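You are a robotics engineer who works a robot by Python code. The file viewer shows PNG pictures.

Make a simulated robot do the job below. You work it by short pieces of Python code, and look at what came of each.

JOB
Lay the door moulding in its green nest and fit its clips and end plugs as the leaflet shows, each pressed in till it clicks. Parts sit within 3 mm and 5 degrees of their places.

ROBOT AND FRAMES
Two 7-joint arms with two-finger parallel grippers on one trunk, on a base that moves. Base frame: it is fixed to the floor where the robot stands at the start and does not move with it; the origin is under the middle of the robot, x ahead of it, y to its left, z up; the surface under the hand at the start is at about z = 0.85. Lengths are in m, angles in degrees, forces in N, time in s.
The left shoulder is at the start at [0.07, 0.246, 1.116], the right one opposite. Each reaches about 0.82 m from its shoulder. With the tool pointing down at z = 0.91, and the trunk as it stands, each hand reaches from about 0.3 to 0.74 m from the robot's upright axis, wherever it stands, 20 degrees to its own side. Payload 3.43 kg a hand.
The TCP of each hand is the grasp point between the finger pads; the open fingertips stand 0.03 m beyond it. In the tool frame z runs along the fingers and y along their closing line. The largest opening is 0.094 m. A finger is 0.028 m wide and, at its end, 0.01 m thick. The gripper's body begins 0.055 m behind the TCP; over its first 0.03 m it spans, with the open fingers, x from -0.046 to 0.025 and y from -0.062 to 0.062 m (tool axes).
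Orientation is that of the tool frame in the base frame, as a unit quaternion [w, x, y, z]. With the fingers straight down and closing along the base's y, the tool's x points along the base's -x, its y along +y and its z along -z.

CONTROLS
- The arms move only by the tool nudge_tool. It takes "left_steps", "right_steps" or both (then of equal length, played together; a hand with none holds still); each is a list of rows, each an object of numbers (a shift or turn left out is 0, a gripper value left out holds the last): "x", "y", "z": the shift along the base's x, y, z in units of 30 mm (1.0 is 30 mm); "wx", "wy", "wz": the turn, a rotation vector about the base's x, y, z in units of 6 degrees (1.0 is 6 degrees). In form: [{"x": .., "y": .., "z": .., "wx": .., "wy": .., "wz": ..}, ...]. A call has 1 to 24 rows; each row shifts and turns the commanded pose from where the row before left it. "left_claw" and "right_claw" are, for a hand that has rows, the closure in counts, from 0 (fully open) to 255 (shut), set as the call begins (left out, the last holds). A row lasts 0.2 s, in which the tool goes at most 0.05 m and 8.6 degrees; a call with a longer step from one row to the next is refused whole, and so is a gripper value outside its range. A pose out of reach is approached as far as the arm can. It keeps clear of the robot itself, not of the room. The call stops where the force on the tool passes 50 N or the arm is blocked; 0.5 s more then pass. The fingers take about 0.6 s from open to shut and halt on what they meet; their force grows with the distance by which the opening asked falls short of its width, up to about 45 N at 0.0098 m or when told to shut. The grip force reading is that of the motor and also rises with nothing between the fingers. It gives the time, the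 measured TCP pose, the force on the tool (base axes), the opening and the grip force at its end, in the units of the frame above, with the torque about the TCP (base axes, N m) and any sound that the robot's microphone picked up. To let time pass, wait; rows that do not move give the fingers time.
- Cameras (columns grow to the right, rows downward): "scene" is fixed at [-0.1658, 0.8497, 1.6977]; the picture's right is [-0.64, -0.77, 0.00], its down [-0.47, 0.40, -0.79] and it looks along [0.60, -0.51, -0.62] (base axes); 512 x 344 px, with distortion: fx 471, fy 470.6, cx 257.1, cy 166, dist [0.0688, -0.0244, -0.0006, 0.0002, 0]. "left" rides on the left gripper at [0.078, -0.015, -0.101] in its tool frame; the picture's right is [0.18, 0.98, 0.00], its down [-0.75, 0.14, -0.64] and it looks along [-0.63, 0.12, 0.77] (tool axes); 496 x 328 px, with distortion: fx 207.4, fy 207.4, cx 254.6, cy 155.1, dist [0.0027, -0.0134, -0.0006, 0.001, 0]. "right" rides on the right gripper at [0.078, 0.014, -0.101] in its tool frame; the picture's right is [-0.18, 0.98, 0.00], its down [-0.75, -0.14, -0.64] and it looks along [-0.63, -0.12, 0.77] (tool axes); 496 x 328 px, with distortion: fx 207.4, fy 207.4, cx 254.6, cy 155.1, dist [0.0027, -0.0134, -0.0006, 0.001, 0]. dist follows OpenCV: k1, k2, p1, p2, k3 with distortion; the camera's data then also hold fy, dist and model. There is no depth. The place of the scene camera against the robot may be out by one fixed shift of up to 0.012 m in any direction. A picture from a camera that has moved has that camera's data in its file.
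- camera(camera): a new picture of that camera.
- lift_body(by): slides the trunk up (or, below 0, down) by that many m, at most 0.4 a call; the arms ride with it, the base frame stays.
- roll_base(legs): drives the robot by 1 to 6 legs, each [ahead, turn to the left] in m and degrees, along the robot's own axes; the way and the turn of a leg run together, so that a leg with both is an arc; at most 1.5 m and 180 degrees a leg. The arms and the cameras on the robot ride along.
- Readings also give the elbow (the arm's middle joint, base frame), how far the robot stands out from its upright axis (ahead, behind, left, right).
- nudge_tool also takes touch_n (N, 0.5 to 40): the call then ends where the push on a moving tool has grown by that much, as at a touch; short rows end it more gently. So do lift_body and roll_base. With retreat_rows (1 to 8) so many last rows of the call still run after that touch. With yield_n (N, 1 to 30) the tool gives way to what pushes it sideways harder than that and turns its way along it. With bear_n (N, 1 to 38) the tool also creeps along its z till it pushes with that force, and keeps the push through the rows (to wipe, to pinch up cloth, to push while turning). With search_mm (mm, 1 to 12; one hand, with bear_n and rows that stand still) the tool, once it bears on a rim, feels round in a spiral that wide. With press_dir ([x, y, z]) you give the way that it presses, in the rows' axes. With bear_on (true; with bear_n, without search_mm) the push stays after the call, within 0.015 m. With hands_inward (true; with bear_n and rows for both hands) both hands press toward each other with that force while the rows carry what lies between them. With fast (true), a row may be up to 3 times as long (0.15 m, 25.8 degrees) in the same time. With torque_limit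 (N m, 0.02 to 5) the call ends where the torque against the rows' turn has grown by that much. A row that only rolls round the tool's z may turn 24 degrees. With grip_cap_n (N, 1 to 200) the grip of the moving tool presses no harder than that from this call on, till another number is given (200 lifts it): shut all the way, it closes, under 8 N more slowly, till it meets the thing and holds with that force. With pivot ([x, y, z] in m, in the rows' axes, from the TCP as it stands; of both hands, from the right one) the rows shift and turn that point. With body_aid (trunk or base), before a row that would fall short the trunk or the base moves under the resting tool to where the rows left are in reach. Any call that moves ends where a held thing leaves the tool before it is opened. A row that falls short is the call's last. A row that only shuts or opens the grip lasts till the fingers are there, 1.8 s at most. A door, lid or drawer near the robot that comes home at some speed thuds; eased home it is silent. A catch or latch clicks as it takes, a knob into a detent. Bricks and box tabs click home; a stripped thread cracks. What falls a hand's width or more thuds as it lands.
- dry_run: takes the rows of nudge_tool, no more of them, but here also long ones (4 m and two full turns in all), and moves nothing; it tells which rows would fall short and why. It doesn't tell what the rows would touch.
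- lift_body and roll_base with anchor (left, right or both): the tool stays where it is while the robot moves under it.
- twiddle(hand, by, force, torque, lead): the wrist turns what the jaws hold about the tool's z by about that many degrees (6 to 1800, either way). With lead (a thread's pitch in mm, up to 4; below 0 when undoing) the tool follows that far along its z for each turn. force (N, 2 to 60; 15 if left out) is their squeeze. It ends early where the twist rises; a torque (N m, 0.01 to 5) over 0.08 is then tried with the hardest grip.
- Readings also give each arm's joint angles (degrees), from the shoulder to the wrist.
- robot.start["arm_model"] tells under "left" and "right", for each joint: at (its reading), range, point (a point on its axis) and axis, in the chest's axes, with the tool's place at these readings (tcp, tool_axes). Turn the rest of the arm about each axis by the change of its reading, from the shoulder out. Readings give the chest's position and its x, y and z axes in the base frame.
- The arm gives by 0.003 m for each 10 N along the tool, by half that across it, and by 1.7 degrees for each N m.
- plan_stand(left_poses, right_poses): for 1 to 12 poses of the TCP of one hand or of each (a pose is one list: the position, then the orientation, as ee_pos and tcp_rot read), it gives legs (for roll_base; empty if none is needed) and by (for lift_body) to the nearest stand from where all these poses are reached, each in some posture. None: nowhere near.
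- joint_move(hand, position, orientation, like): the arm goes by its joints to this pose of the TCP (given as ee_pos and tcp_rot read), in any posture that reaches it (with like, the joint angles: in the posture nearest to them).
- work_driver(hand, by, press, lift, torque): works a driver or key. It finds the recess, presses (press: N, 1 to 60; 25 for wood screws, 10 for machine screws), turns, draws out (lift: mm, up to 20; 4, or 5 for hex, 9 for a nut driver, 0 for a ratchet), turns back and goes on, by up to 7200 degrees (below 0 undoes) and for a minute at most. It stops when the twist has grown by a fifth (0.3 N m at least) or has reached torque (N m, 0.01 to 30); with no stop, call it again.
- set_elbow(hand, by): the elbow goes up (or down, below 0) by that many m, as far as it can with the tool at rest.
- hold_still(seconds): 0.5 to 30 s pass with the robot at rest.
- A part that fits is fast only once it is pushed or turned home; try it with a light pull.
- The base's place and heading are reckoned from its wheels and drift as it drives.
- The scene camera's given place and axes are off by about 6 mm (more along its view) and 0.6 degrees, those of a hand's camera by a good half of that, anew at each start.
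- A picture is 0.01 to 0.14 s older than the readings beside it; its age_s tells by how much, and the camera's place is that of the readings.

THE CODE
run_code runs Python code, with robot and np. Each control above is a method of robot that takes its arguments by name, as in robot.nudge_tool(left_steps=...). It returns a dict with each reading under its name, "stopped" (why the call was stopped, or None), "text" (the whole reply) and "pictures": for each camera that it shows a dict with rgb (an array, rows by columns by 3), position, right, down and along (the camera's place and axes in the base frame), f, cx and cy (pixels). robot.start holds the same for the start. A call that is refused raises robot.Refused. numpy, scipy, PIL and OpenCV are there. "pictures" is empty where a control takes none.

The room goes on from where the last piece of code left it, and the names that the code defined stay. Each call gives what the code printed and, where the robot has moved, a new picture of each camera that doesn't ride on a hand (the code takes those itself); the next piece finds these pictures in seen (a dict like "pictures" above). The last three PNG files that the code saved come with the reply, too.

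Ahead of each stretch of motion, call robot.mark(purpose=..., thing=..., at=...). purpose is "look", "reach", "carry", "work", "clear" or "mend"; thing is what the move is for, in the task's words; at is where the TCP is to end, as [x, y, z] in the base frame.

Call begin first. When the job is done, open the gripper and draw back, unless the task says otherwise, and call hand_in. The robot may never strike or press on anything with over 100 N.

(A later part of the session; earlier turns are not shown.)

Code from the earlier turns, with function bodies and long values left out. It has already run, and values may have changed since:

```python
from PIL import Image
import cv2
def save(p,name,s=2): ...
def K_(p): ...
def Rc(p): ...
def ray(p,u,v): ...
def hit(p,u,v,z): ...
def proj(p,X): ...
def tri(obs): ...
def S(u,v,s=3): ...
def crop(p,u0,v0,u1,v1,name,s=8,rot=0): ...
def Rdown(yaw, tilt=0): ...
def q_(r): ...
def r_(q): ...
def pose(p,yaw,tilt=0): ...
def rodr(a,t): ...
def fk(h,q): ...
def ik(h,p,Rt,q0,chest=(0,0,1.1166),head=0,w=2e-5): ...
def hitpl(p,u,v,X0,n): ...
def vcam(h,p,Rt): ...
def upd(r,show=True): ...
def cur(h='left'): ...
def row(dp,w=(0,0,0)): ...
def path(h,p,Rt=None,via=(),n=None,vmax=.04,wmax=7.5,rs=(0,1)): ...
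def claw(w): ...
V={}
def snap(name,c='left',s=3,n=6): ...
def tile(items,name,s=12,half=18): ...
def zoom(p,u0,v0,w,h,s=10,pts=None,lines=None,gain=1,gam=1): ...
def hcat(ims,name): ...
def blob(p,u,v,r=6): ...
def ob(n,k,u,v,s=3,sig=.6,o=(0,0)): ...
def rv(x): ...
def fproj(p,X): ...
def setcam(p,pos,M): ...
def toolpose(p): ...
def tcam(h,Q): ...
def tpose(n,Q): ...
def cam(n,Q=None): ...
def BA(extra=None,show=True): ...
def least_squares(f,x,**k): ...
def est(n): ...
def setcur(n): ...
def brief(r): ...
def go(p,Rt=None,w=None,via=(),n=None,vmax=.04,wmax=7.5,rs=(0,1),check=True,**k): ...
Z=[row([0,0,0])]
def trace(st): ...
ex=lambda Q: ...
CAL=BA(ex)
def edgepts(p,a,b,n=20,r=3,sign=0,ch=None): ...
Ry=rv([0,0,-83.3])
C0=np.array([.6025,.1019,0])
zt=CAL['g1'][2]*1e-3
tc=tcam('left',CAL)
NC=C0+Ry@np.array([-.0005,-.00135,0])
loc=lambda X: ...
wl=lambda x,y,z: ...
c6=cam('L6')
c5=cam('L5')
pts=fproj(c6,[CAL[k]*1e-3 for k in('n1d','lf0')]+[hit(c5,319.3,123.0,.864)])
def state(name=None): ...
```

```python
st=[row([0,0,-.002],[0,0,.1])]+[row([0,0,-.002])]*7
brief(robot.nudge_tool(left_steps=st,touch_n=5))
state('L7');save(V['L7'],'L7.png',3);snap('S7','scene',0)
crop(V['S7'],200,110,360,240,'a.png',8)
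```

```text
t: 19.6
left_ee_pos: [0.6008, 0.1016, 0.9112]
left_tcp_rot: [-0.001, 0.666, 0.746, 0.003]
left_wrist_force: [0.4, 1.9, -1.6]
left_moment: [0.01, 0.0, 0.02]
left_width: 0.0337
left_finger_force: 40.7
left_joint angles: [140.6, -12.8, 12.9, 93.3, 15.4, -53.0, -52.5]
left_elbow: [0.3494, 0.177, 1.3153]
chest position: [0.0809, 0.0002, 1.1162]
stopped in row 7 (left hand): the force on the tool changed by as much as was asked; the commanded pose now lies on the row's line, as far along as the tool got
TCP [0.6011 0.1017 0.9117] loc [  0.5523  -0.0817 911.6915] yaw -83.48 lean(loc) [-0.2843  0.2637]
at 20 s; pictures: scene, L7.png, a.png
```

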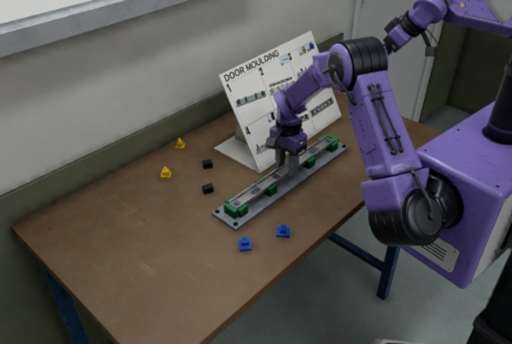

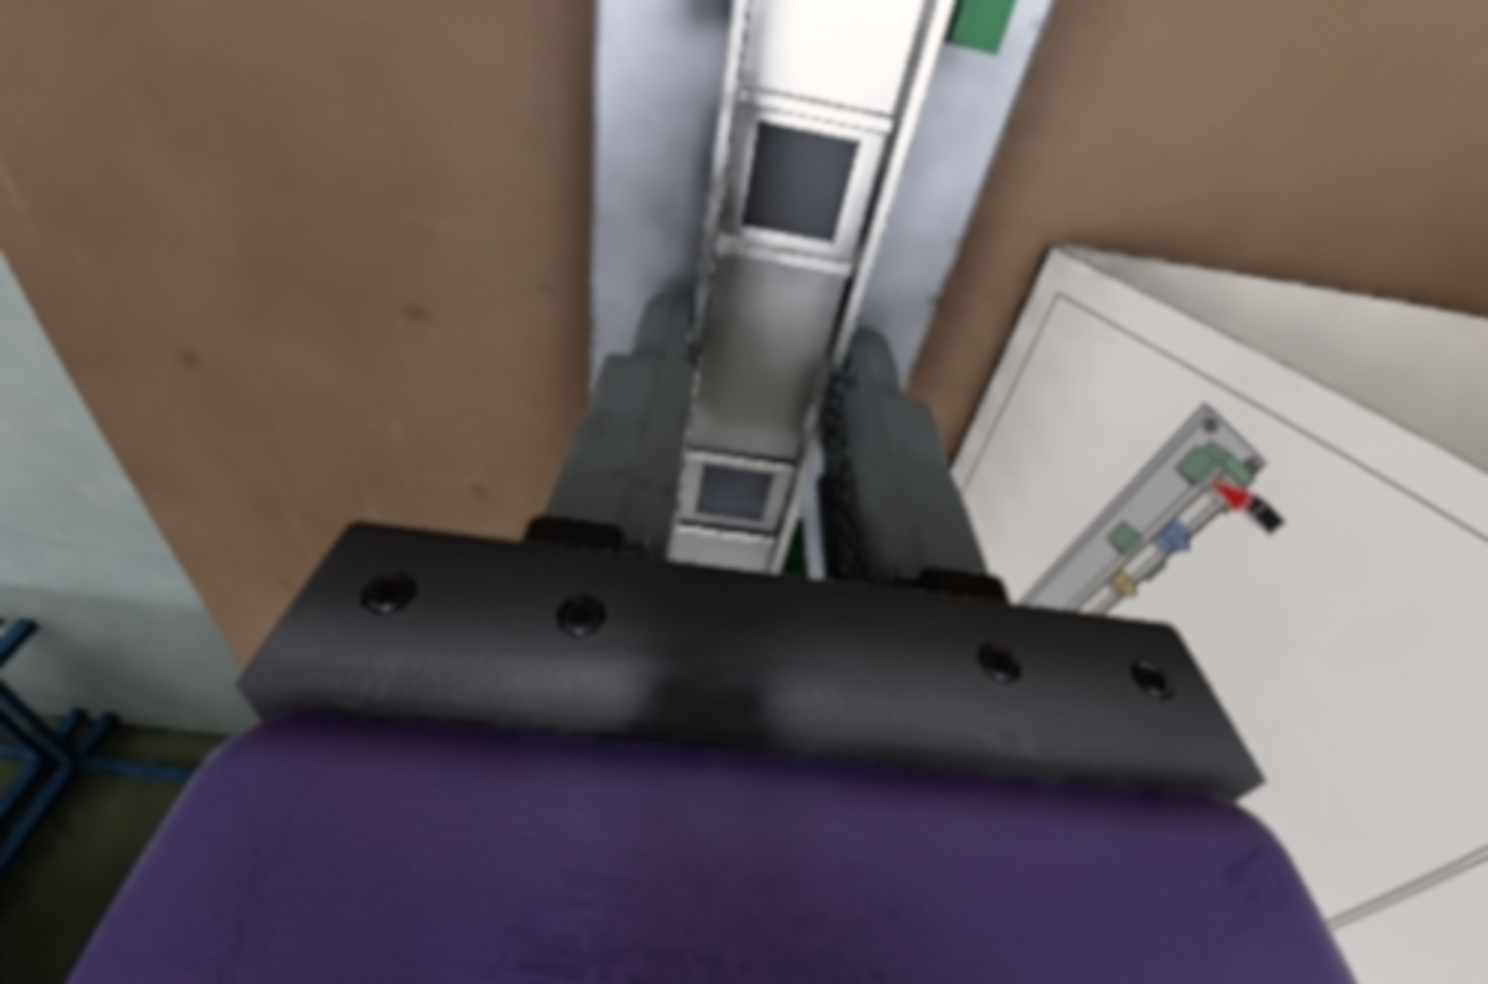

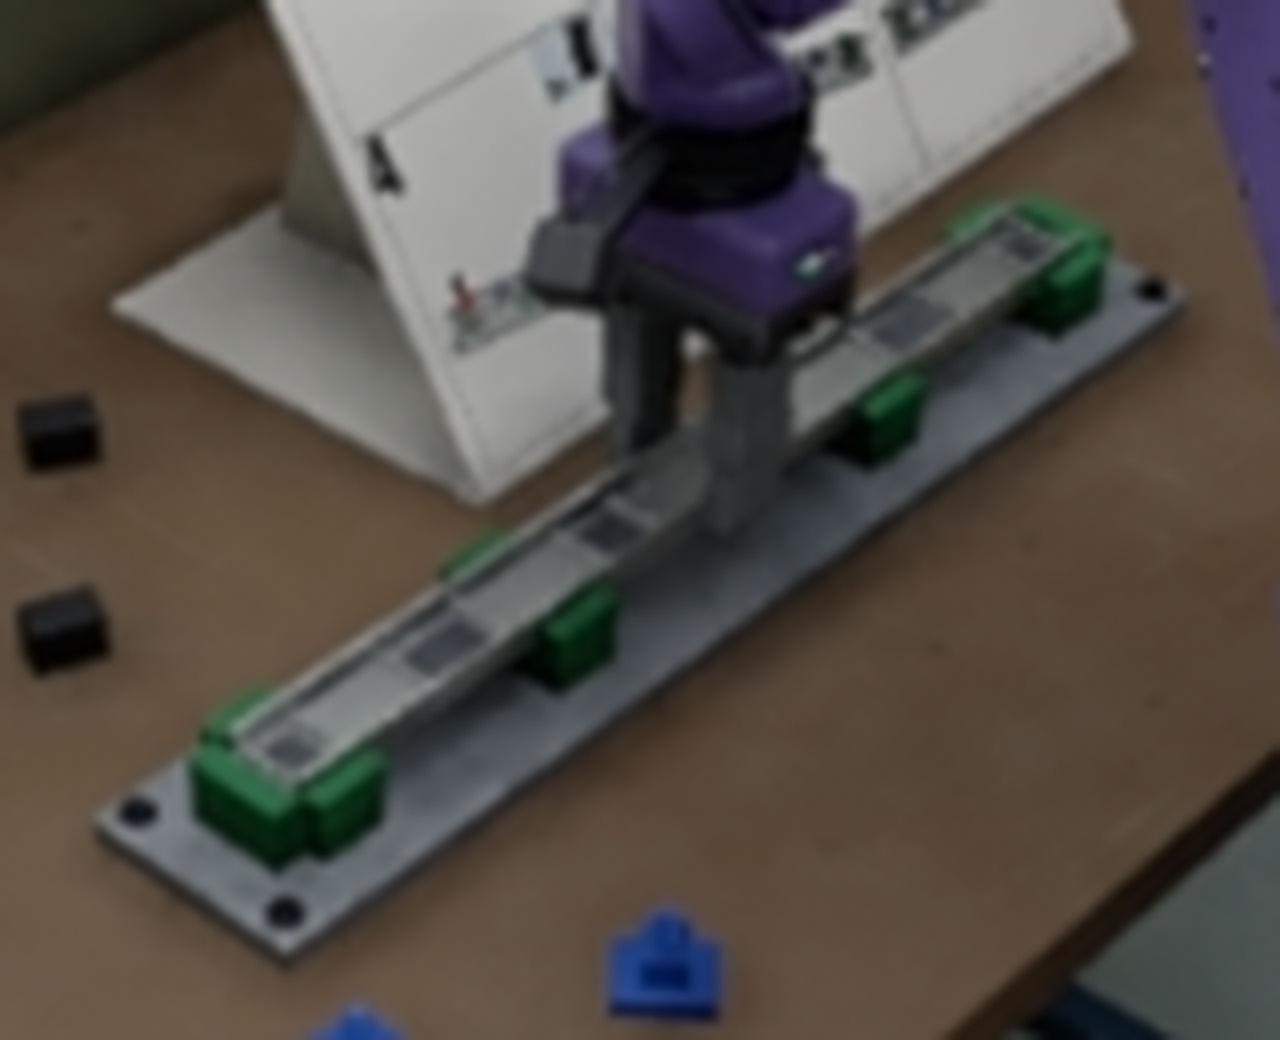

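```python
robot.mark(purpose='work',thing='door moulding',at=[0.601,0.102,0.909])
brief(robot.nudge_tool(left_steps=Z*3,bear_n=10))
state('L8');
```

```text
t: 20.5
left_ee_pos: [0.6008, 0.1016, 0.9112]
left_tcp_rot: [-0.001, 0.665, 0.747, 0.003]
left_wrist_force: [0.6, 3.2, 9.1]
left_mean force: [0.65, 2.83, 6.44]
left_moment: [-0.09, 0.13, 0.01]
left_width: 0.0337
left_finger_force: 40.4
left_joint angles: [140.3, -12.7, 12.8, 93.1, 15.4, -53.1, -52.4]
left_elbow: [0.3497, 0.1771, 1.3162]
chest position: [0.0801, -0.0013, 1.1176]
TCP [0.6011 0.1017 0.9116] loc [  0.5284  -0.0564 911.639 ] yaw -83.38 lean(loc) [-0.2912  0.2772]
at 21 s; pictures: scene
```

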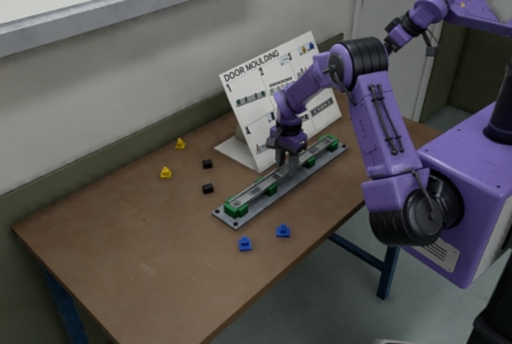

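```python
class Win:
    def __init__(s,c,X,half,ss=3,mask=None):
        u,v=np.round(fproj(c,X)[0]).astype(int);H,W=c['rgb'].shape[:2]
        s.u0,s.u1,s.v0,s.v1=max(0,u-half),min(W,u+half),max(0,v-half),min(H,v+half);s.ss=ss;s.c=c
        uu,vv=np.meshgrid((np.arange((s.u1-s.u0)*ss)+.5)/ss-.5+s.u0,(np.arange((s.v1-s.v0)*ss)+.5)/ss-.5+s.v0);s.shape=uu.shape
        rng=np.random.default_rng(0);uv=np.stack([uu,vv],-1).reshape(-1,1,2);uv=uv+rng.uniform(-.5,.5,uv.shape)/ss
        n=cv2.undistortPoints(uv,K_(c),np.array(c['dist'],float))[:,0];s.d=(np.c_[n,np.ones(len(n))]@Rc(c).T).astype(np.float32);s.o=c['position']*1e3
        s.img=c.get('f32',c['rgb'].astype(np.float32))[s.v0:s.v1,s.u0:s.u1]
        s.w=np.ones(s.img.shape[:2]) if mask is None else mask[s.v0:s.v1,s.u0:s.u1].astype(float)
def cast(win,prims,t,Rm):
    o=((win.o-t)@Rm).astype(np.float32);d=(win.d@Rm.astype(np.float32)).T.copy();inv=1/d;best=np.full(d.shape[1],1e9,np.float32);lab=np.zeros(d.shape[1],np.int32)
    for i,pr in enumerate(prims):
        if pr[0]=='b':
            lo=np.array(pr[1],np.float32);hi=np.array(pr[2],np.float32);a=(lo-o)[:,None]*inv;b=(hi-o)[:,None]*inv;tn=np.minimum(a,b);tf=np.maximum(a,b).min(0);t0=tn.max(0)
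            m=(t0<tf)&(t0<best)&(t0>0);best[m]=t0[m];lab[m]=1+i*8+tn[:,m].argmax(0)
        else:
            _,r0,r1,z0,z1=pr;k=(r1-r0)/(z1-z0);ro=r0+k*(o[2]-z0);dd=d.astype(float)
            A=dd[0]**2+dd[1]**2-(k*dd[2])**2;B=o[0]*dd[0]+o[1]*dd[1]-ro*k*dd[2];Cc=float(o[0])**2+float(o[1])**2-ro**2;D=B*B-A*Cc
            t0=(-B-np.sqrt(np.maximum(D,0)))/A;z=o[2]+t0*d[2];m=(D>0)&(z>z0)&(z<z1)&(t0<best)
            ang=np.arctan2(o[1]+t0[m]*d[1][m],o[0]+t0[m]*d[0][m]);best[m]=t0[m];lab[m]=1+i*8+np.floor((ang+np.pi)/(2*np.pi+1e-6)*6).astype(int)
            t0=(z1-o[2])*inv[2];m=((o[0]+t0*d[0])**2+(o[1]+t0*d[1])**2<r1*r1)&(t0<best);best[m]=t0[m];lab[m]=1+i*8+7
    return lab.reshape(win.shape)
def shade(win,lab,blur=.75,full=False):
    h,w=win.img.shape[:2];cols=[];yy,xx=np.mgrid[-1:1:h*1j,-1:1:w*1j]
    for k in np.unique(lab):
        m=cv2.GaussianBlur(cv2.resize((lab==k).astype(np.float32),(w,h),interpolation=cv2.INTER_AREA),(0,0),blur);cols.append(m)
        if k==0: cols+=[m*xx,m*yy,m*xx*yy,m*xx*xx,m*yy*yy,m*cv2.GaussianBlur(1-m,(0,0),w/12)]
        elif m.sum()>60: cols+=[m*xx,m*yy]
    A=np.stack([c.ravel() for c in cols],1);W=win.w.reshape(-1,1);Aw=A*W;y=win.img.reshape(-1,3)
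    co=np.linalg.solve(Aw.T@Aw+1e-3*np.eye(A.shape[1]),Aw.T@(y*W));f=A@co
    return f.reshape(h,w,3) if full else ((f-y)*W).ravel()
def box(a,b,z0,z1,x=0,y=0): return ('b',(x-a/2,y-b/2,z0),(x+a/2,y+b/2,z1))
def clip_prims(D): return [box(D['a'],D['b'],0,D['h1']),box(D['c'],D['d'],0,D['h2']),('c',D['r'],D['r1'],D['h2'],D['h3']),('c',D['r1'],D['r2'],D['h3'],D['h4'])]
def opose(D,sfx=''): return np.array([D['x'+sfx],D['y'+sfx],D['z']]),rv([0,0,D['t'+sfx]])@rv([D.get('rx',0),D.get('ry',0),0])
def gn(fun,D,free,it=8,step=.35):
    D=dict(D);r=fun(D);lam=1e-3
    for i in range(it):
        J=[]
        for k in free:
            h=step*(3 if k[0]=='t' or k in('rx','ry') else 1);J.append((fun({**D,k:D[k]+h})-fun({**D,k:D[k]-h}))/(2*h))
        J=np.array(J).T;w=1/np.sqrt(1+(r/15)**2);H=J.T@(J*w[:,None]);g=J.T@(r*w);ok=False;cost=lambda r:np.sqrt(1+(r/15)**2).sum()
        dx=-np.linalg.solve(H+lam*np.diag(np.diag(H))+1*np.eye(len(free)),g);bestc=cost(r)
        for f in(2,1,.4):
            D2={**D,**{k:float(D[k]+f*d) for k,d in zip(free,dx)}};r2=fun(D2)
            if cost(r2)<bestc: bestc=cost(r2);Db,rb=D2,r2;ok=True
        if not ok: break
        D,r=Db,rb
        if abs(dx).max()<.02: break
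    print({k:round(D[k],2) for k in free},'rms',round(float(np.sqrt((r**2).mean())),2));return D
def showfit(items,name,px=380):
    cols=[]
    for win,prims,(t,Rm) in items:
        f=shade(win,cast(win,prims,t,Rm),full=True);g=200/np.percentile(win.img,99.5)
        cols.append(np.vstack([cv2.resize(np.clip(a*g,0,255).astype(np.uint8),(px,px),interpolation=cv2.INTER_CUBIC) for a in(win.img,f)]))
    Image.fromarray(np.hstack(cols)).save(name)
DB=dict(a=34,b=28,h1=4,c=21,d=15,h2=15,r=5.5,r1=5.5,h3=22,r2=2,h4=28,z=851,x1=447,y1=254,t1=45,x2=475,y2=353,t2=-35)
WB=[(Win(cam(n),[DB['x'+s]*1e-3,DB['y'+s]*1e-3,.86],20,4),s) for n,s in[('L0','1'),('R1','1'),('L1','2'),('R1','2')]]
fB=lambda D:np.concatenate([shade(w,cast(w,clip_prims(D),*opose(D,s))) for w,s in WB])
import time;t0=time.time()
DBs=[]
for t1 in(45,-45):
    D=gn(fB,{**DB,'t1':t1},['x1','y1','t1','x2','y2','t2'],step=.7)
    DBs.append(gn(fB,D,['x1','y1','t1','x2','y2','t2','a','b','h1','c','d','h2','h4'],step=.5))
DB=min(DBs,key=lambda D:(fB(D)**2).sum())
print(time.time()-t0);showfit([(w,clip_prims(DB),opose(DB,s)) for w,s in WB],'a.png')
```

```text
{'x1': 448.8, 'y1': 253.13, 't1': 46.69, 'x2': 476.95, 'y2': 353.07, 't2': -32.63} rms 6.0
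{'x1': 448.69, 'y1': 253.35, 't1': 46.55, 'x2': 476.84, 'y2': 352.7, 't2': -32.32, 'a': 34.21, 'b': 28.38, 'h1': 5.42, 'c': 15.57, 'd': 17.73, 'h2': 18.63, 'h4': 31.63} rms 4.36
{'x1': 447.42, 'y1': 255.21, 't1': -43.49, 'x2': 476.91, 'y2': 353.1, 't2': -32.62} rms 8.58
{'x1': 448.94, 'y1': 253.56, 't1': -42.7, 'x2': 476.9, 'y2': 353.14, 't2': -32.37, 'a': 31.01, 'b': 30.52, 'h1': 6.13, 'c': 16.16, 'd': 17.21, 'h2': 17.78, 'h4': 30.26} rms 6.81
6.14667820930481
at 21 s; pictures: a.png
```

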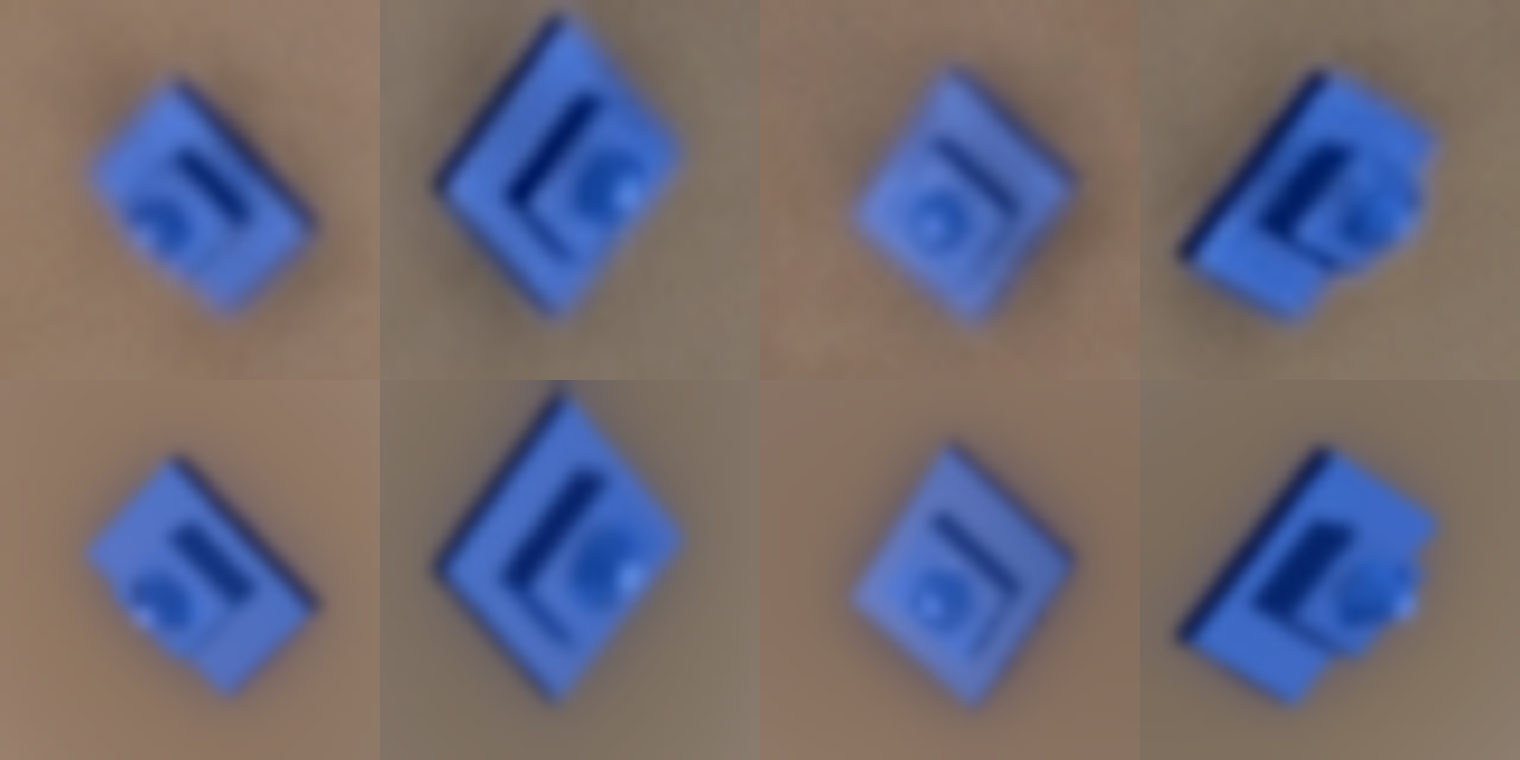

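```python
robot.mark(purpose='clear',thing='door moulding',at=[0.601,0.102,0.912])
brief(robot.nudge_tool(left_steps=Z,left_claw=claw(.05)))
state()
robot.mark(purpose='reach',thing='blue clip',at=[0.477,0.353,0.891])
go([.4768,.3527,.925],Rdown(-32.3),via=[[.601,.102,1.0],[.49,.33,1.0]],vmax=.035,rs=(.15,.9))
state('L9');save(V['L9'],'L9.png',3);snap('S9','scene',0)
crop(V['S9'],200,110,360,260,'a.png',7)
```

```text
t: 21.9
left_ee_pos: [0.6011, 0.1014, 0.9112]
left_tcp_rot: [-0.001, 0.666, 0.746, 0.003]
left_wrist_force: [-1.0, 0.9, -0.8]
left_mean force: [-0.11, -0.11, -0.69]
left_moment: [0.02, -0.01, 0.0]
left_width: 0.05
left_finger_force: 0.0
left_joint angles: [140.5, -12.7, 12.9, 93.2, 15.3, -53.1, -52.4]
left_elbow: [0.3507, 0.1773, 1.3171]
chest position: [0.0799, -0.0008, 1.117]
TCP [0.6014 0.1015 0.9117] loc [  0.7773   0.2238 911.6776] yaw -83.5 lean(loc) [-0.3035  0.2577]
t: 25.2
left_ee_pos: [0.4779, 0.3518, 0.9202]
left_tcp_rot: [0.0, 0.277, 0.961, -0.002]
left_wrist_force: [0.3, 0.0, 0.1]
left_moment: [0.0, 0.0, 0.0]
left_width: 0.05
left_finger_force: 0.1
left_joint angles: [157.9, 4.0, -17.6, 124.6, 15.8, -38.8, -44.9]
left_elbow: [0.289, 0.2777, 1.3748]
chest position: [0.0802, -0.0005, 1.1175]
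TCP [0.4778 0.3521 0.9203] loc [-262.5752  -93.2585  920.2607] yaw -32.2 lean(loc) [ 0.1903 -0.0843]
at 25 s; pictures: scene, L9.png, a.png
```

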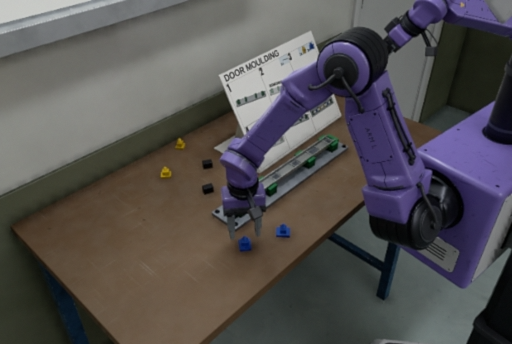

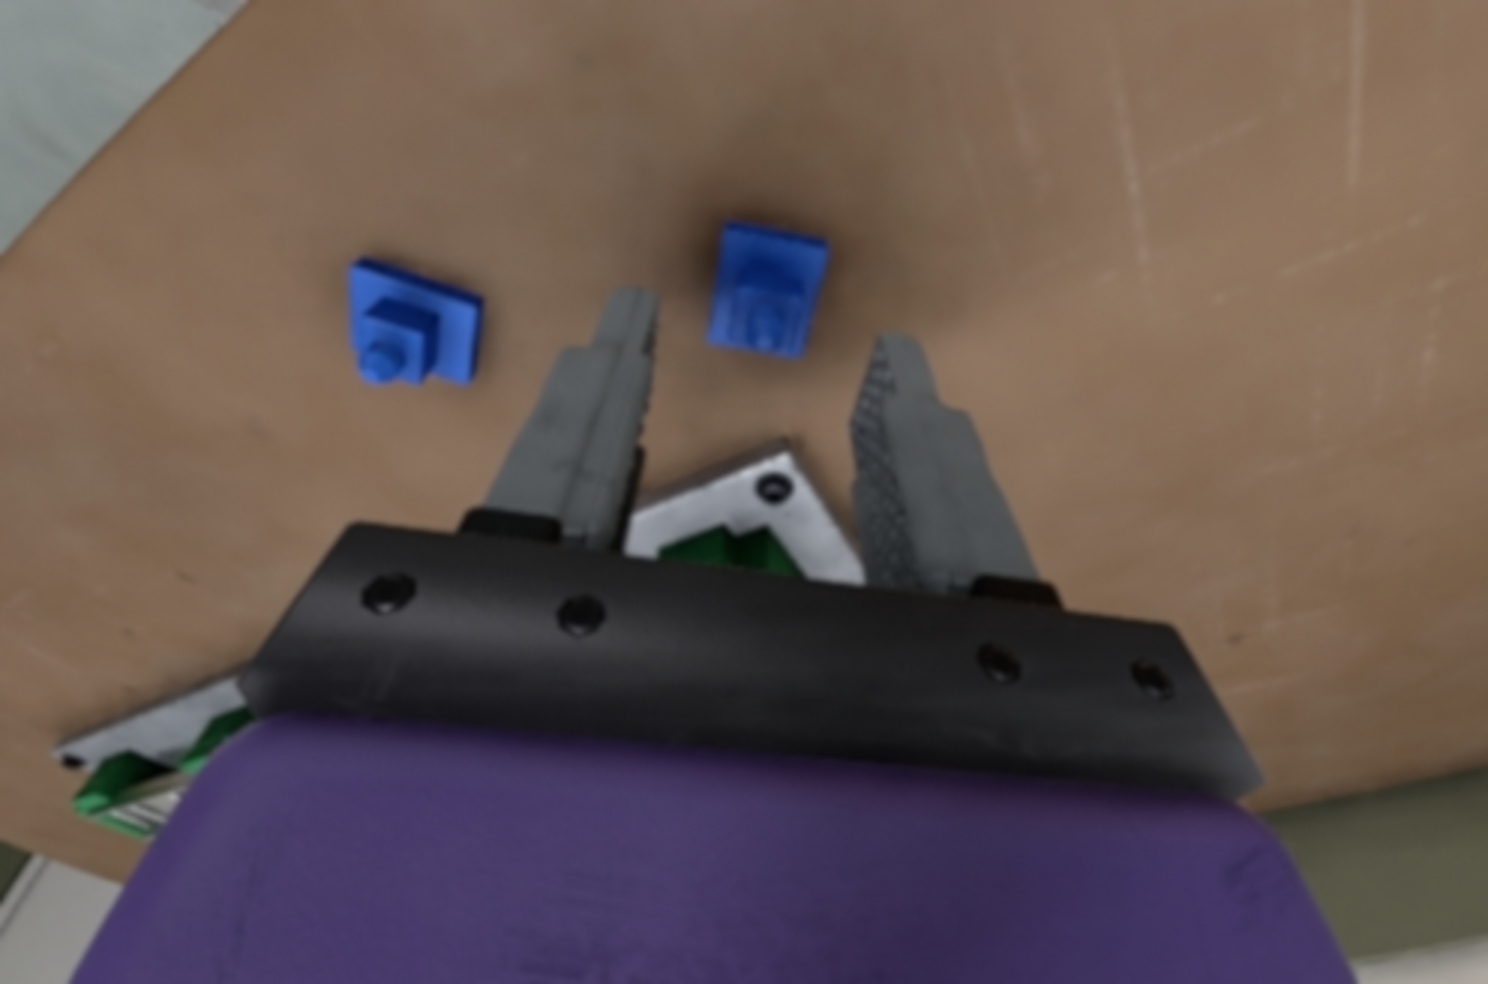

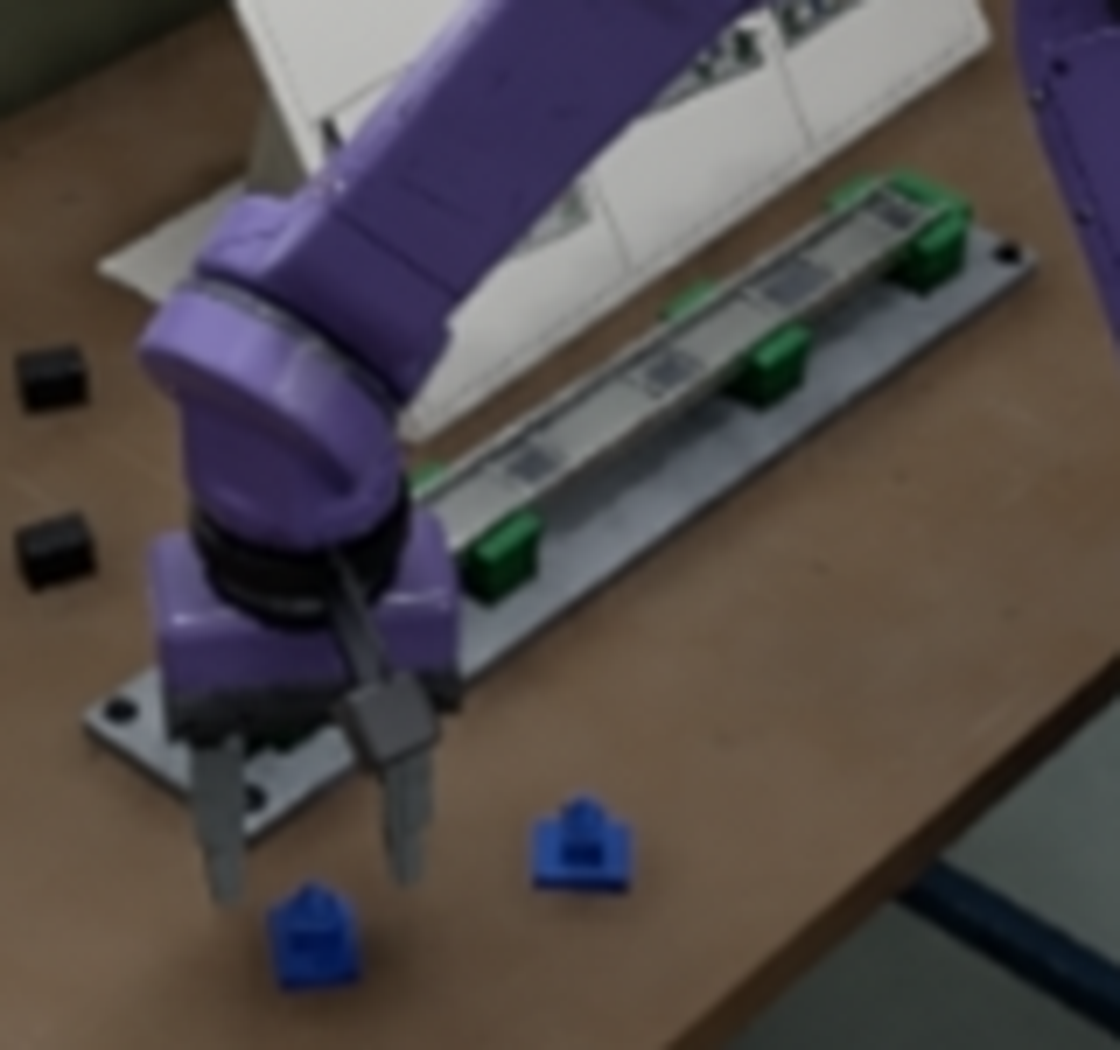

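```python
c9=cam('L9');print(fproj(c9,[CAL['sA']*1e-3,CAL['sC']*1e-3])*3+1)
W9=[(Win(c9,[DB['x'+s]*1e-3,DB['y'+s]*1e-3,.858],h,4),s) for s,h in[('1',30),('2',27)]]
f9=lambda D:np.concatenate([shade(w,cast(w,clip_prims(D),*opose(D,s))) for w,s in W9])
DB=gn(f9,DB,['x1','y1','t1','x2','y2','t2'],step=.4)
DB=gn(f9,DB,['x1','y1','t1','x2','y2','t2','a','b','h1','c','d','h2','h4','h3','r','r1','r2'],step=.3,it=12)
# moulding section, in the tool frame (flipped so z is up)
def mould_prims(D,seats=((-41.8,'y'),(41.8,'y'))):
    W,H,F,wi=D['W'],D['H'],D['F'],D['wi'];L=418
    pr=[box(L,W,0,F),box(L,(W-wi)/2,0,H,y=(W+wi)/4),box(L,(W-wi)/2,0,H,y=-(W+wi)/4)]
    for x,k in seats:
        l=D['l'+k];pr+=[box(D['rt'],wi,0,D['rh'],x=x-(l+D['rt'])/2),box(D['rt'],wi,0,D['rh'],x=x+(l+D['rt'])/2),box(D['m'+k],D['mw'],0,F+.1,x=x)]
    return pr
DM=dict(W=35,H=11,F=3.5,wi=30,ly=26,lb=36,lk=18,rt=2.5,rh=7,my=20,mb=28,mk=13,mw=20,x=663.1,y=486.4,z=851.3,t=-2.25)
WM=[Win(cam('L3'),[.6213,.488,.855],40,3),Win(cam('L3'),[.705,.485,.855],26,3)]
fM=lambda D:np.concatenate([shade(w,cast(w,mould_prims(D,[(x,'y')]),*opose(D))) for w,x in zip(WM,(-D['s'],D['s']))])
DM=gn(fM,{**DM,'s':41.7},['x','y','t','s','W','H','wi','ly','rt','rh','my','mw'],step=.25,it=10)
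showfit([(w,clip_prims(DB),opose(DB,s)) for w,s in W9]+[(w,mould_prims(DM,[(-DM['s'],'y'),(DM['s'],'y')]),opose(DM)) for w in WM],'a.png')
```

```text
[[772.5467 485.7433]
 [ 77.1723 759.675 ]]
{'x1': 447.95, 'y1': 253.11, 't1': 46.33, 'x2': 477.14, 'y2': 353.24, 't2': -32.52} rms 7.8
{'x1': 445.75, 'y1': 259.88, 't1': 46.13, 'x2': 472.92, 'y2': 355.04, 't2': -32.91, 'a': 32.75, 'b': 26.92, 'h1': 14.44, 'c': 14.71, 'd': 17.39, 'h2': 26.89, 'h4': 40.31, 'h3': 32.14, 'r': 5.91, 'r1': 6.18, 'r2': 1.71} rms 6.69
{'x': 663.11, 'y': 486.23, 't': -2.2, 's': 41.59, 'W': 33.57, 'H': 14.34, 'wi': 28.04, 'ly': 24.61, 'rt': 2.85, 'rh': 8.56, 'my': 19.59, 'mw': 19.63} rms 8.78
at 25 s; pictures: a.png
```

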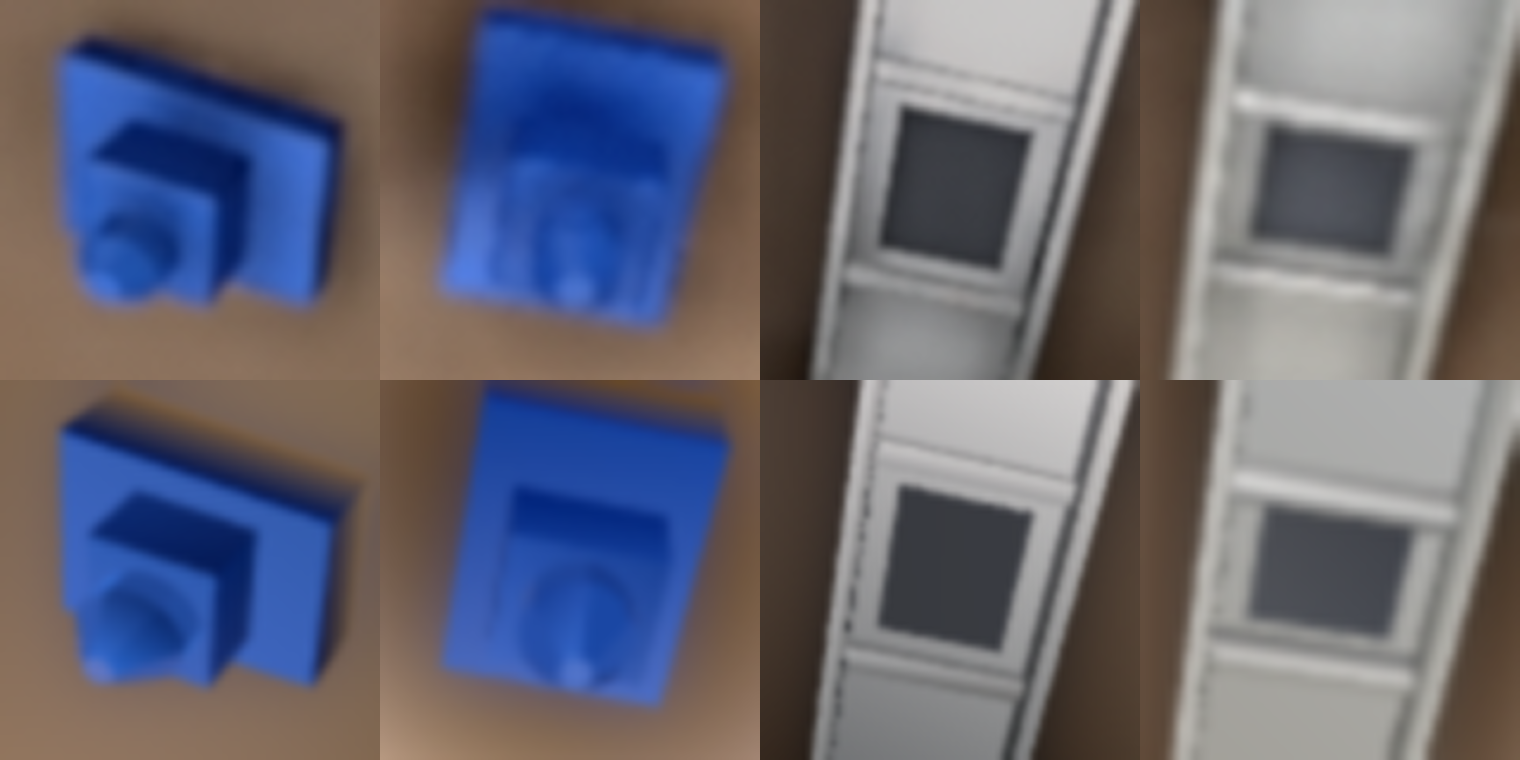

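```python
DB=dict(DBs[0]);DB.update(x1=447.95,y1=253.11,t1=46.33,x2=477.14,y2=353.24,t2=-32.52,h3=25,ox0=0,oy0=0,ox1=0,oy1=0,ox2=0,oy2=0,ox3=0,oy3=0)
def fJ(D):
    r=[f9(D)]
    for i,(w,s) in enumerate(WB):
        t,Rm=opose(D,s);r.append(shade(w,cast(w,clip_prims(D),t+[D['ox%d'%i],D['oy%d'%i],0],Rm)))
    return np.concatenate(r)
def shade(win,lab,blur=.75,full=False):
    h,w=win.img.shape[:2];cols=[];reg=[];yy,xx=np.mgrid[-1:1:h*1j,-1:1:w*1j]
    for k in np.unique(lab):
        m=cv2.GaussianBlur(cv2.resize((lab==k).astype(np.float32),(w,h),interpolation=cv2.INTER_AREA),(0,0),blur);cols.append(m);reg.append(1e-3)
        if k==0: cols+=[m*xx,m*yy,m*xx*yy,m*xx*xx,m*yy*yy,m*cv2.GaussianBlur(1-m,(0,0),w/12)];reg+=[1e-3]*6
        elif m.sum()>60 and (k-1)%8==2: cols+=[m*xx,m*yy];reg+=[.5]*2
    A=np.stack([c.ravel() for c in cols],1);W=win.w.reshape(-1,1);Aw=A*W;y=win.img.reshape(-1,3)
    co=np.linalg.solve(Aw.T@Aw+np.diag(reg),Aw.T@(y*W));f=A@co
    return f.reshape(h,w,3) if full else ((f-y)*W).ravel()
PO=['x1','y1','t1','x2','y2','t2']+[a+str(i) for a in('ox','oy') for i in range(4)]
DB=gn(fJ,DB,PO,step=.4,it=3)
DB=gn(fJ,DB,PO+['a','b','h1','c','d','h2','h4','h3','r','r1','r2'],step=.3,it=10)
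showfit([(w,clip_prims(DB),opose(DB,s)) for w,s in W9],'a.png',500)
```

```text
{'x1': 447.91, 'y1': 253.12, 't1': 46.41, 'x2': 476.86, 'y2': 353.43, 't2': -32.47, 'ox0': 0.96, 'ox1': 0.67, 'ox2': 0.22, 'ox3': -0.1, 'oy0': 0.35, 'oy1': 0.19, 'oy2': -0.46, 'oy3': -0.71} rms 6.31
{'x1': 447.62, 'y1': 254.12, 't1': 46.42, 'x2': 476.11, 'y2': 353.72, 't2': -32.65, 'ox0': 1.0, 'ox1': 0.7, 'ox2': 0.62, 'ox3': 0.32, 'oy0': -0.07, 'oy1': -1.36, 'oy2': -0.53, 'oy3': -1.86, 'a': 34.17, 'b': 28.24, 'h1': 7.11, 'c': 15.41, 'd': 17.8, 'h2': 19.76, 'h4': 33.36, 'h3': 29.24, 'r': 4.53, 'r1': 5.17, 'r2': 2.17} rms 5.98
at 25 s; pictures: a.png
```

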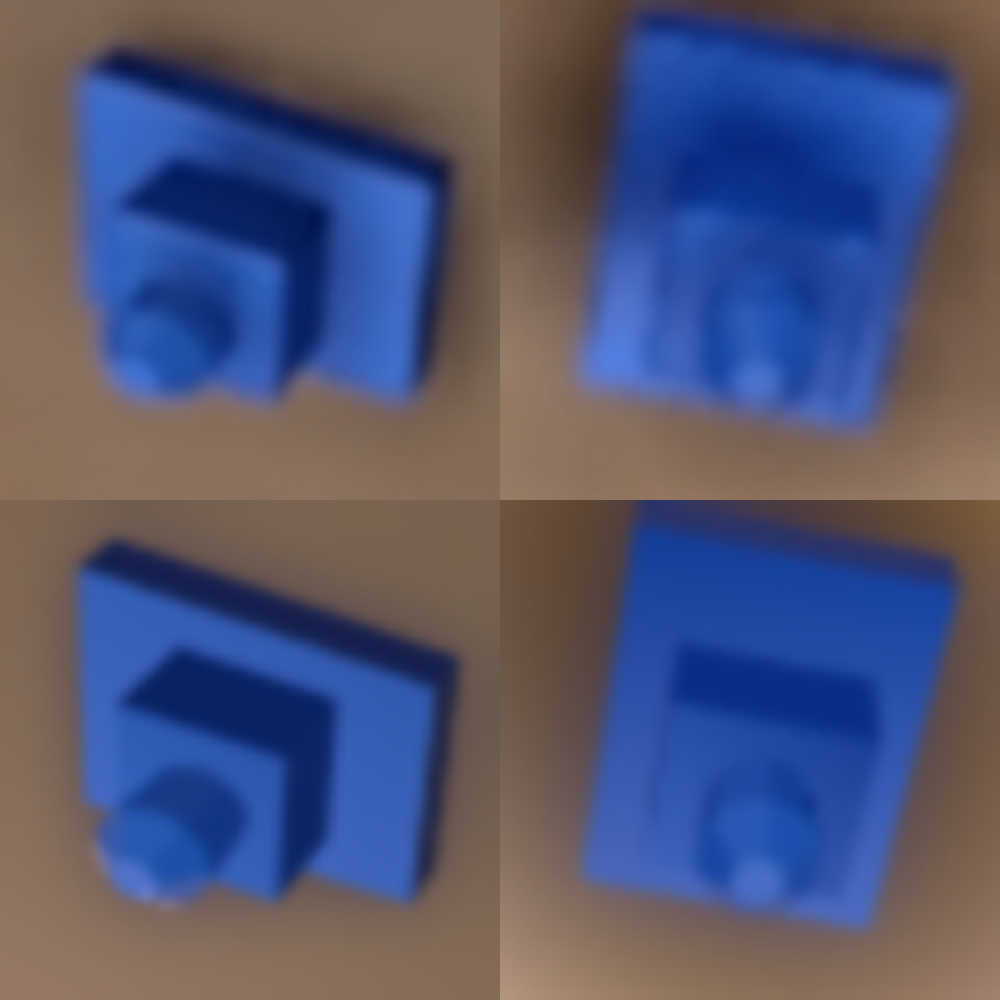

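```python
DB.update(a=34,b=28,h1=5,c=15.7,d=18,h2=17.7,h3=27,h4=31.3)
setcur('L9')
go([.4770,.3533,.8923],Rdown(-32.5),w=.04,n=4)
t,Rm=state()
```

```text
t: 26.3
left_ee_pos: [0.476, 0.3542, 0.8941]
left_tcp_rot: [0.0, 0.277, 0.961, -0.002]
left_wrist_force: [0.7, 0.2, 1.4]
left_moment: [0.0, 0.01, 0.01]
left_width: 0.0407
left_finger_force: 0.1
left_joint angles: [153.8, 5.8, -17.3, 124.7, 14.3, -33.6, -46.7]
left_elbow: [0.3039, 0.2841, 1.3618]
chest position: [0.0801, -0.0006, 1.1175]
TCP [0.4761 0.3532 0.8935] loc [-263.8522  -94.9071  893.5277] yaw -32.21 lean(loc) [ 0.2079 -0.0661]
at 26 s; pictures: scene
```

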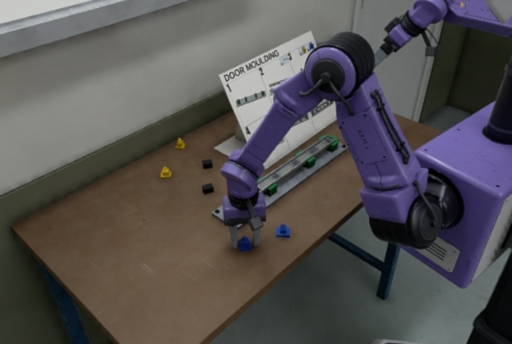

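```python
brief(robot.nudge_tool(left_steps=[row([.0004,0,-.0015])]+Z,left_claw=255,grip_cap_n=45))
state('L10');save(V['L10'],'L10.png',3)
zoom(V['L10'],205,70,100,100,10,gam=.8).save('a.png')
```

```text
t: 26.8
left_ee_pos: [0.4758, 0.3539, 0.8937]
left_tcp_rot: [0.002, 0.276, 0.961, 0.002]
left_wrist_force: [0.1, 0.9, 1.5]
left_moment: [0.05, 0.0, -0.02]
left_width: 0.0169
left_finger_force: 45.4
left_joint angles: [153.7, 5.5, -17.2, 125.0, 14.2, -32.7, -46.8]
left_elbow: [0.3027, 0.2813, 1.3628]
chest position: [0.0797, -0.0009, 1.1175]
TCP [0.4766 0.3529 0.8934] loc [-263.4741  -94.4466  893.3641] yaw -32.13 lean(loc) [-0.1675  0.3549]
at 27 s; pictures: scene, L10.png, a.png
```

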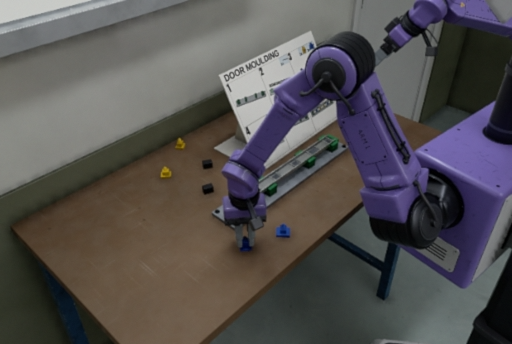

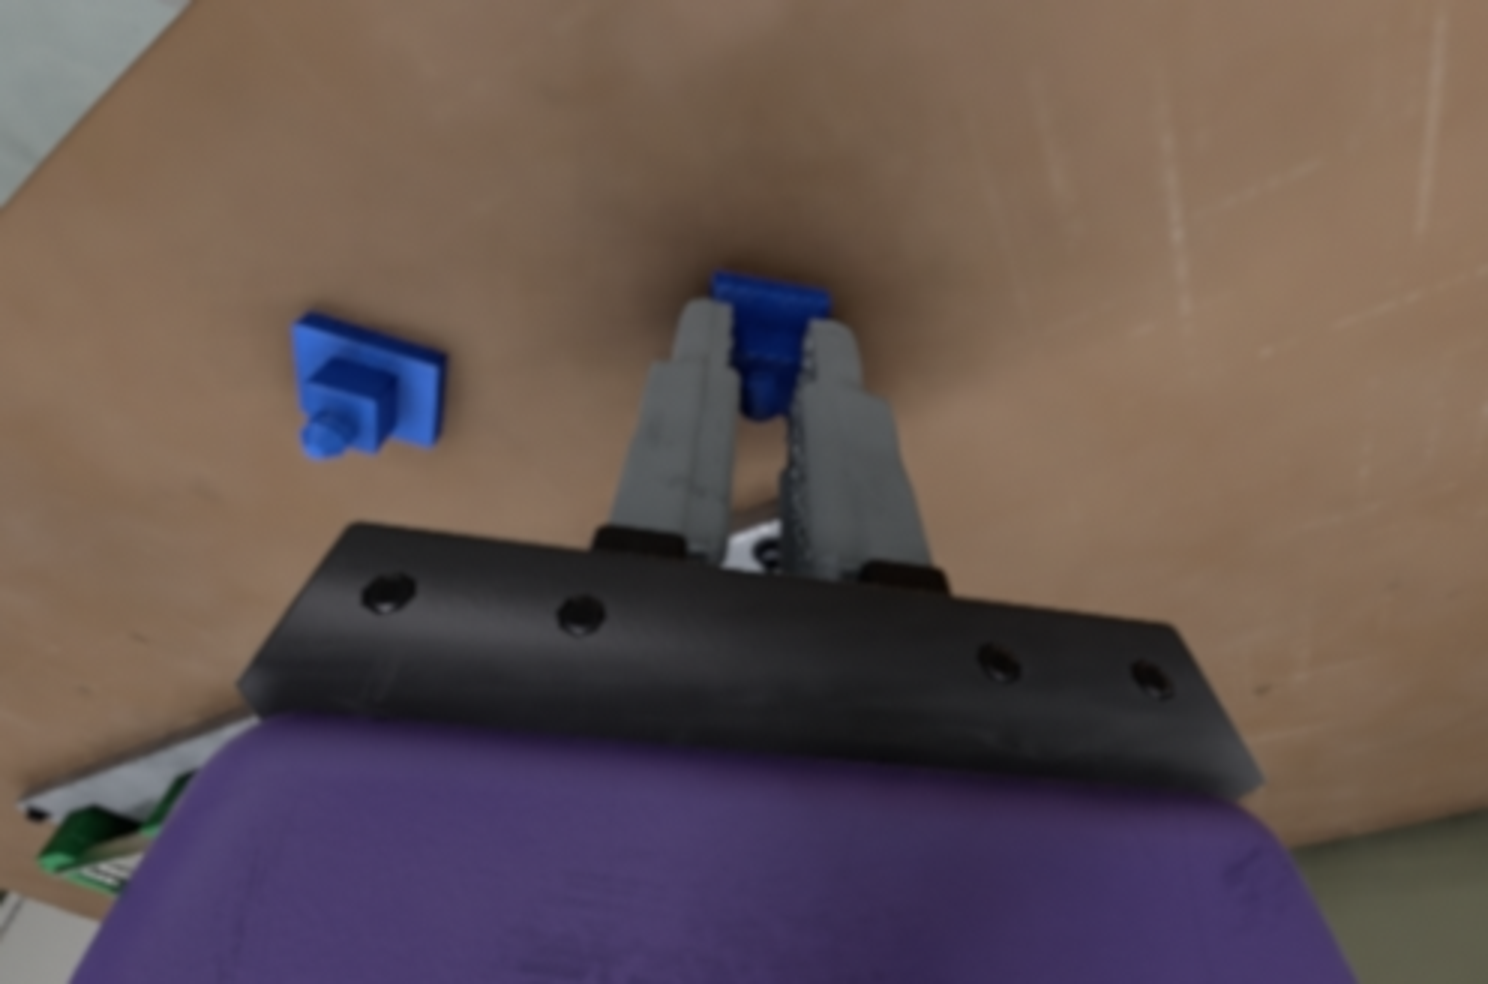

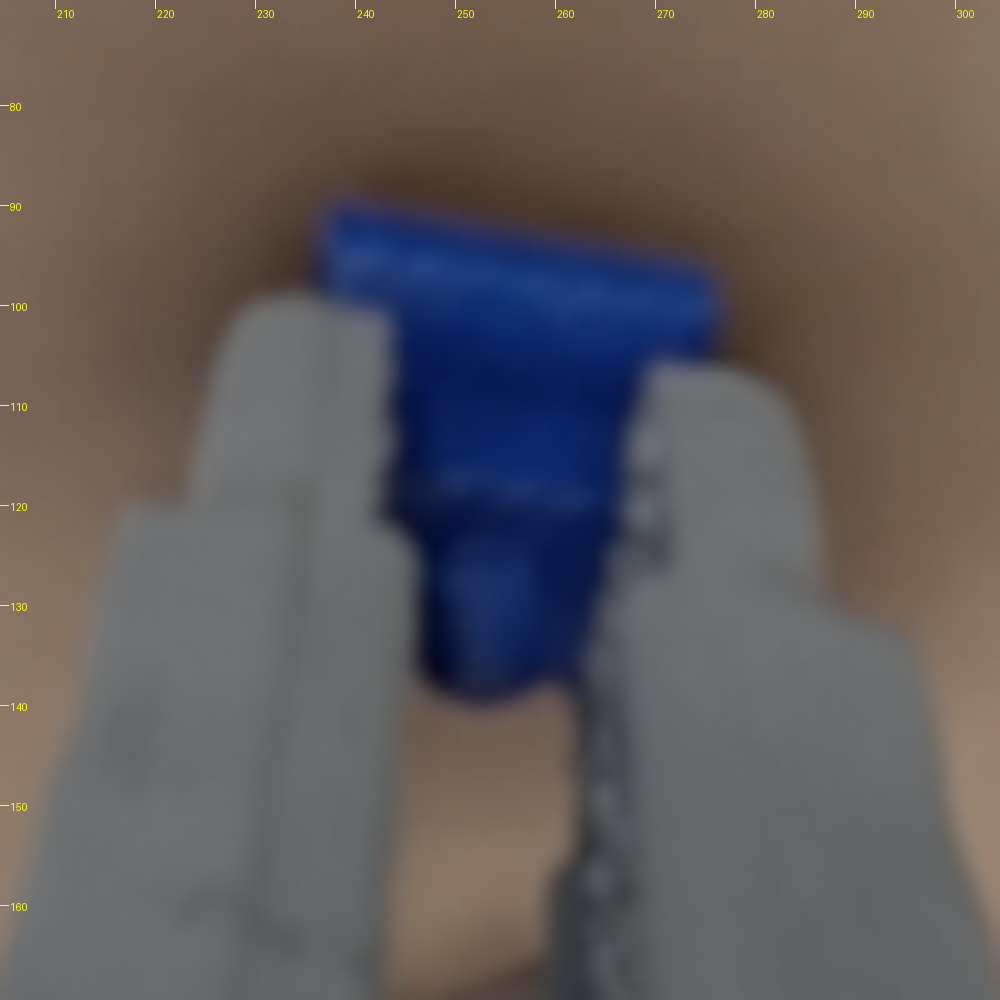

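```python
def inhand(n,a,b,z,ch,r=3):
    E=np.array([hit(tc,*uv,z) for uv in edgepts(V[n],a,b,ch=ch,r=r)])*1e3;return E
E=inhand('L10',(240,89.8),(273,95.7),.0421,(-1,0,1));print(np.polyfit(E[:,1],E[:,0],1))
print(inhand('L10',(236.5,94),(236.3,97),.0371,(-1,0,1)).mean(0),inhand('L10',(276.5,100),(276,103.5),.0371,(-1,0,1)).mean(0))
robot.mark(purpose='carry',thing='blue clip',at=[float(a) for a in wl(-125,0,.925)])
setcur('L10')
go(wl(-125,0,.946),Rdown(-83.3),via=[[.4766,.353,.985],wl(-135,-5,.99)],vmax=.028,rs=(.1,.9))
state('L11');save(V['L11'],'L11.png',3)
zoom(V['L11'],200,50,110,100,10,gam=.8).save('a.png')
```

```text
[ 0.0021 15.9178]
[ 13.5976 -14.3516  37.1   ] [14.2077 14.2699 37.1   ]
t: 29.8
left_ee_pos: [0.5849, 0.2246, 0.9443]
left_tcp_rot: [-0.001, 0.665, 0.746, -0.002]
left_wrist_force: [-0.3, 0.7, 0.1]
left_moment: [-0.01, -0.01, 0.0]
left_width: 0.0169
left_finger_force: 44.9
left_joint angles: [148.1, 2.2, 4.8, 103.0, 7.9, -53.3, -62.0]
left_elbow: [0.3294, 0.2539, 1.3474]
chest position: [0.0798, -0.0007, 1.1172]
TCP [0.5858 0.2245 0.9438] loc [-123.2152   -0.9606  943.7769] yaw -83.38 lean(loc) [ 0.0038 -0.1999]
at 30 s; pictures: scene, L11.png, a.png
```

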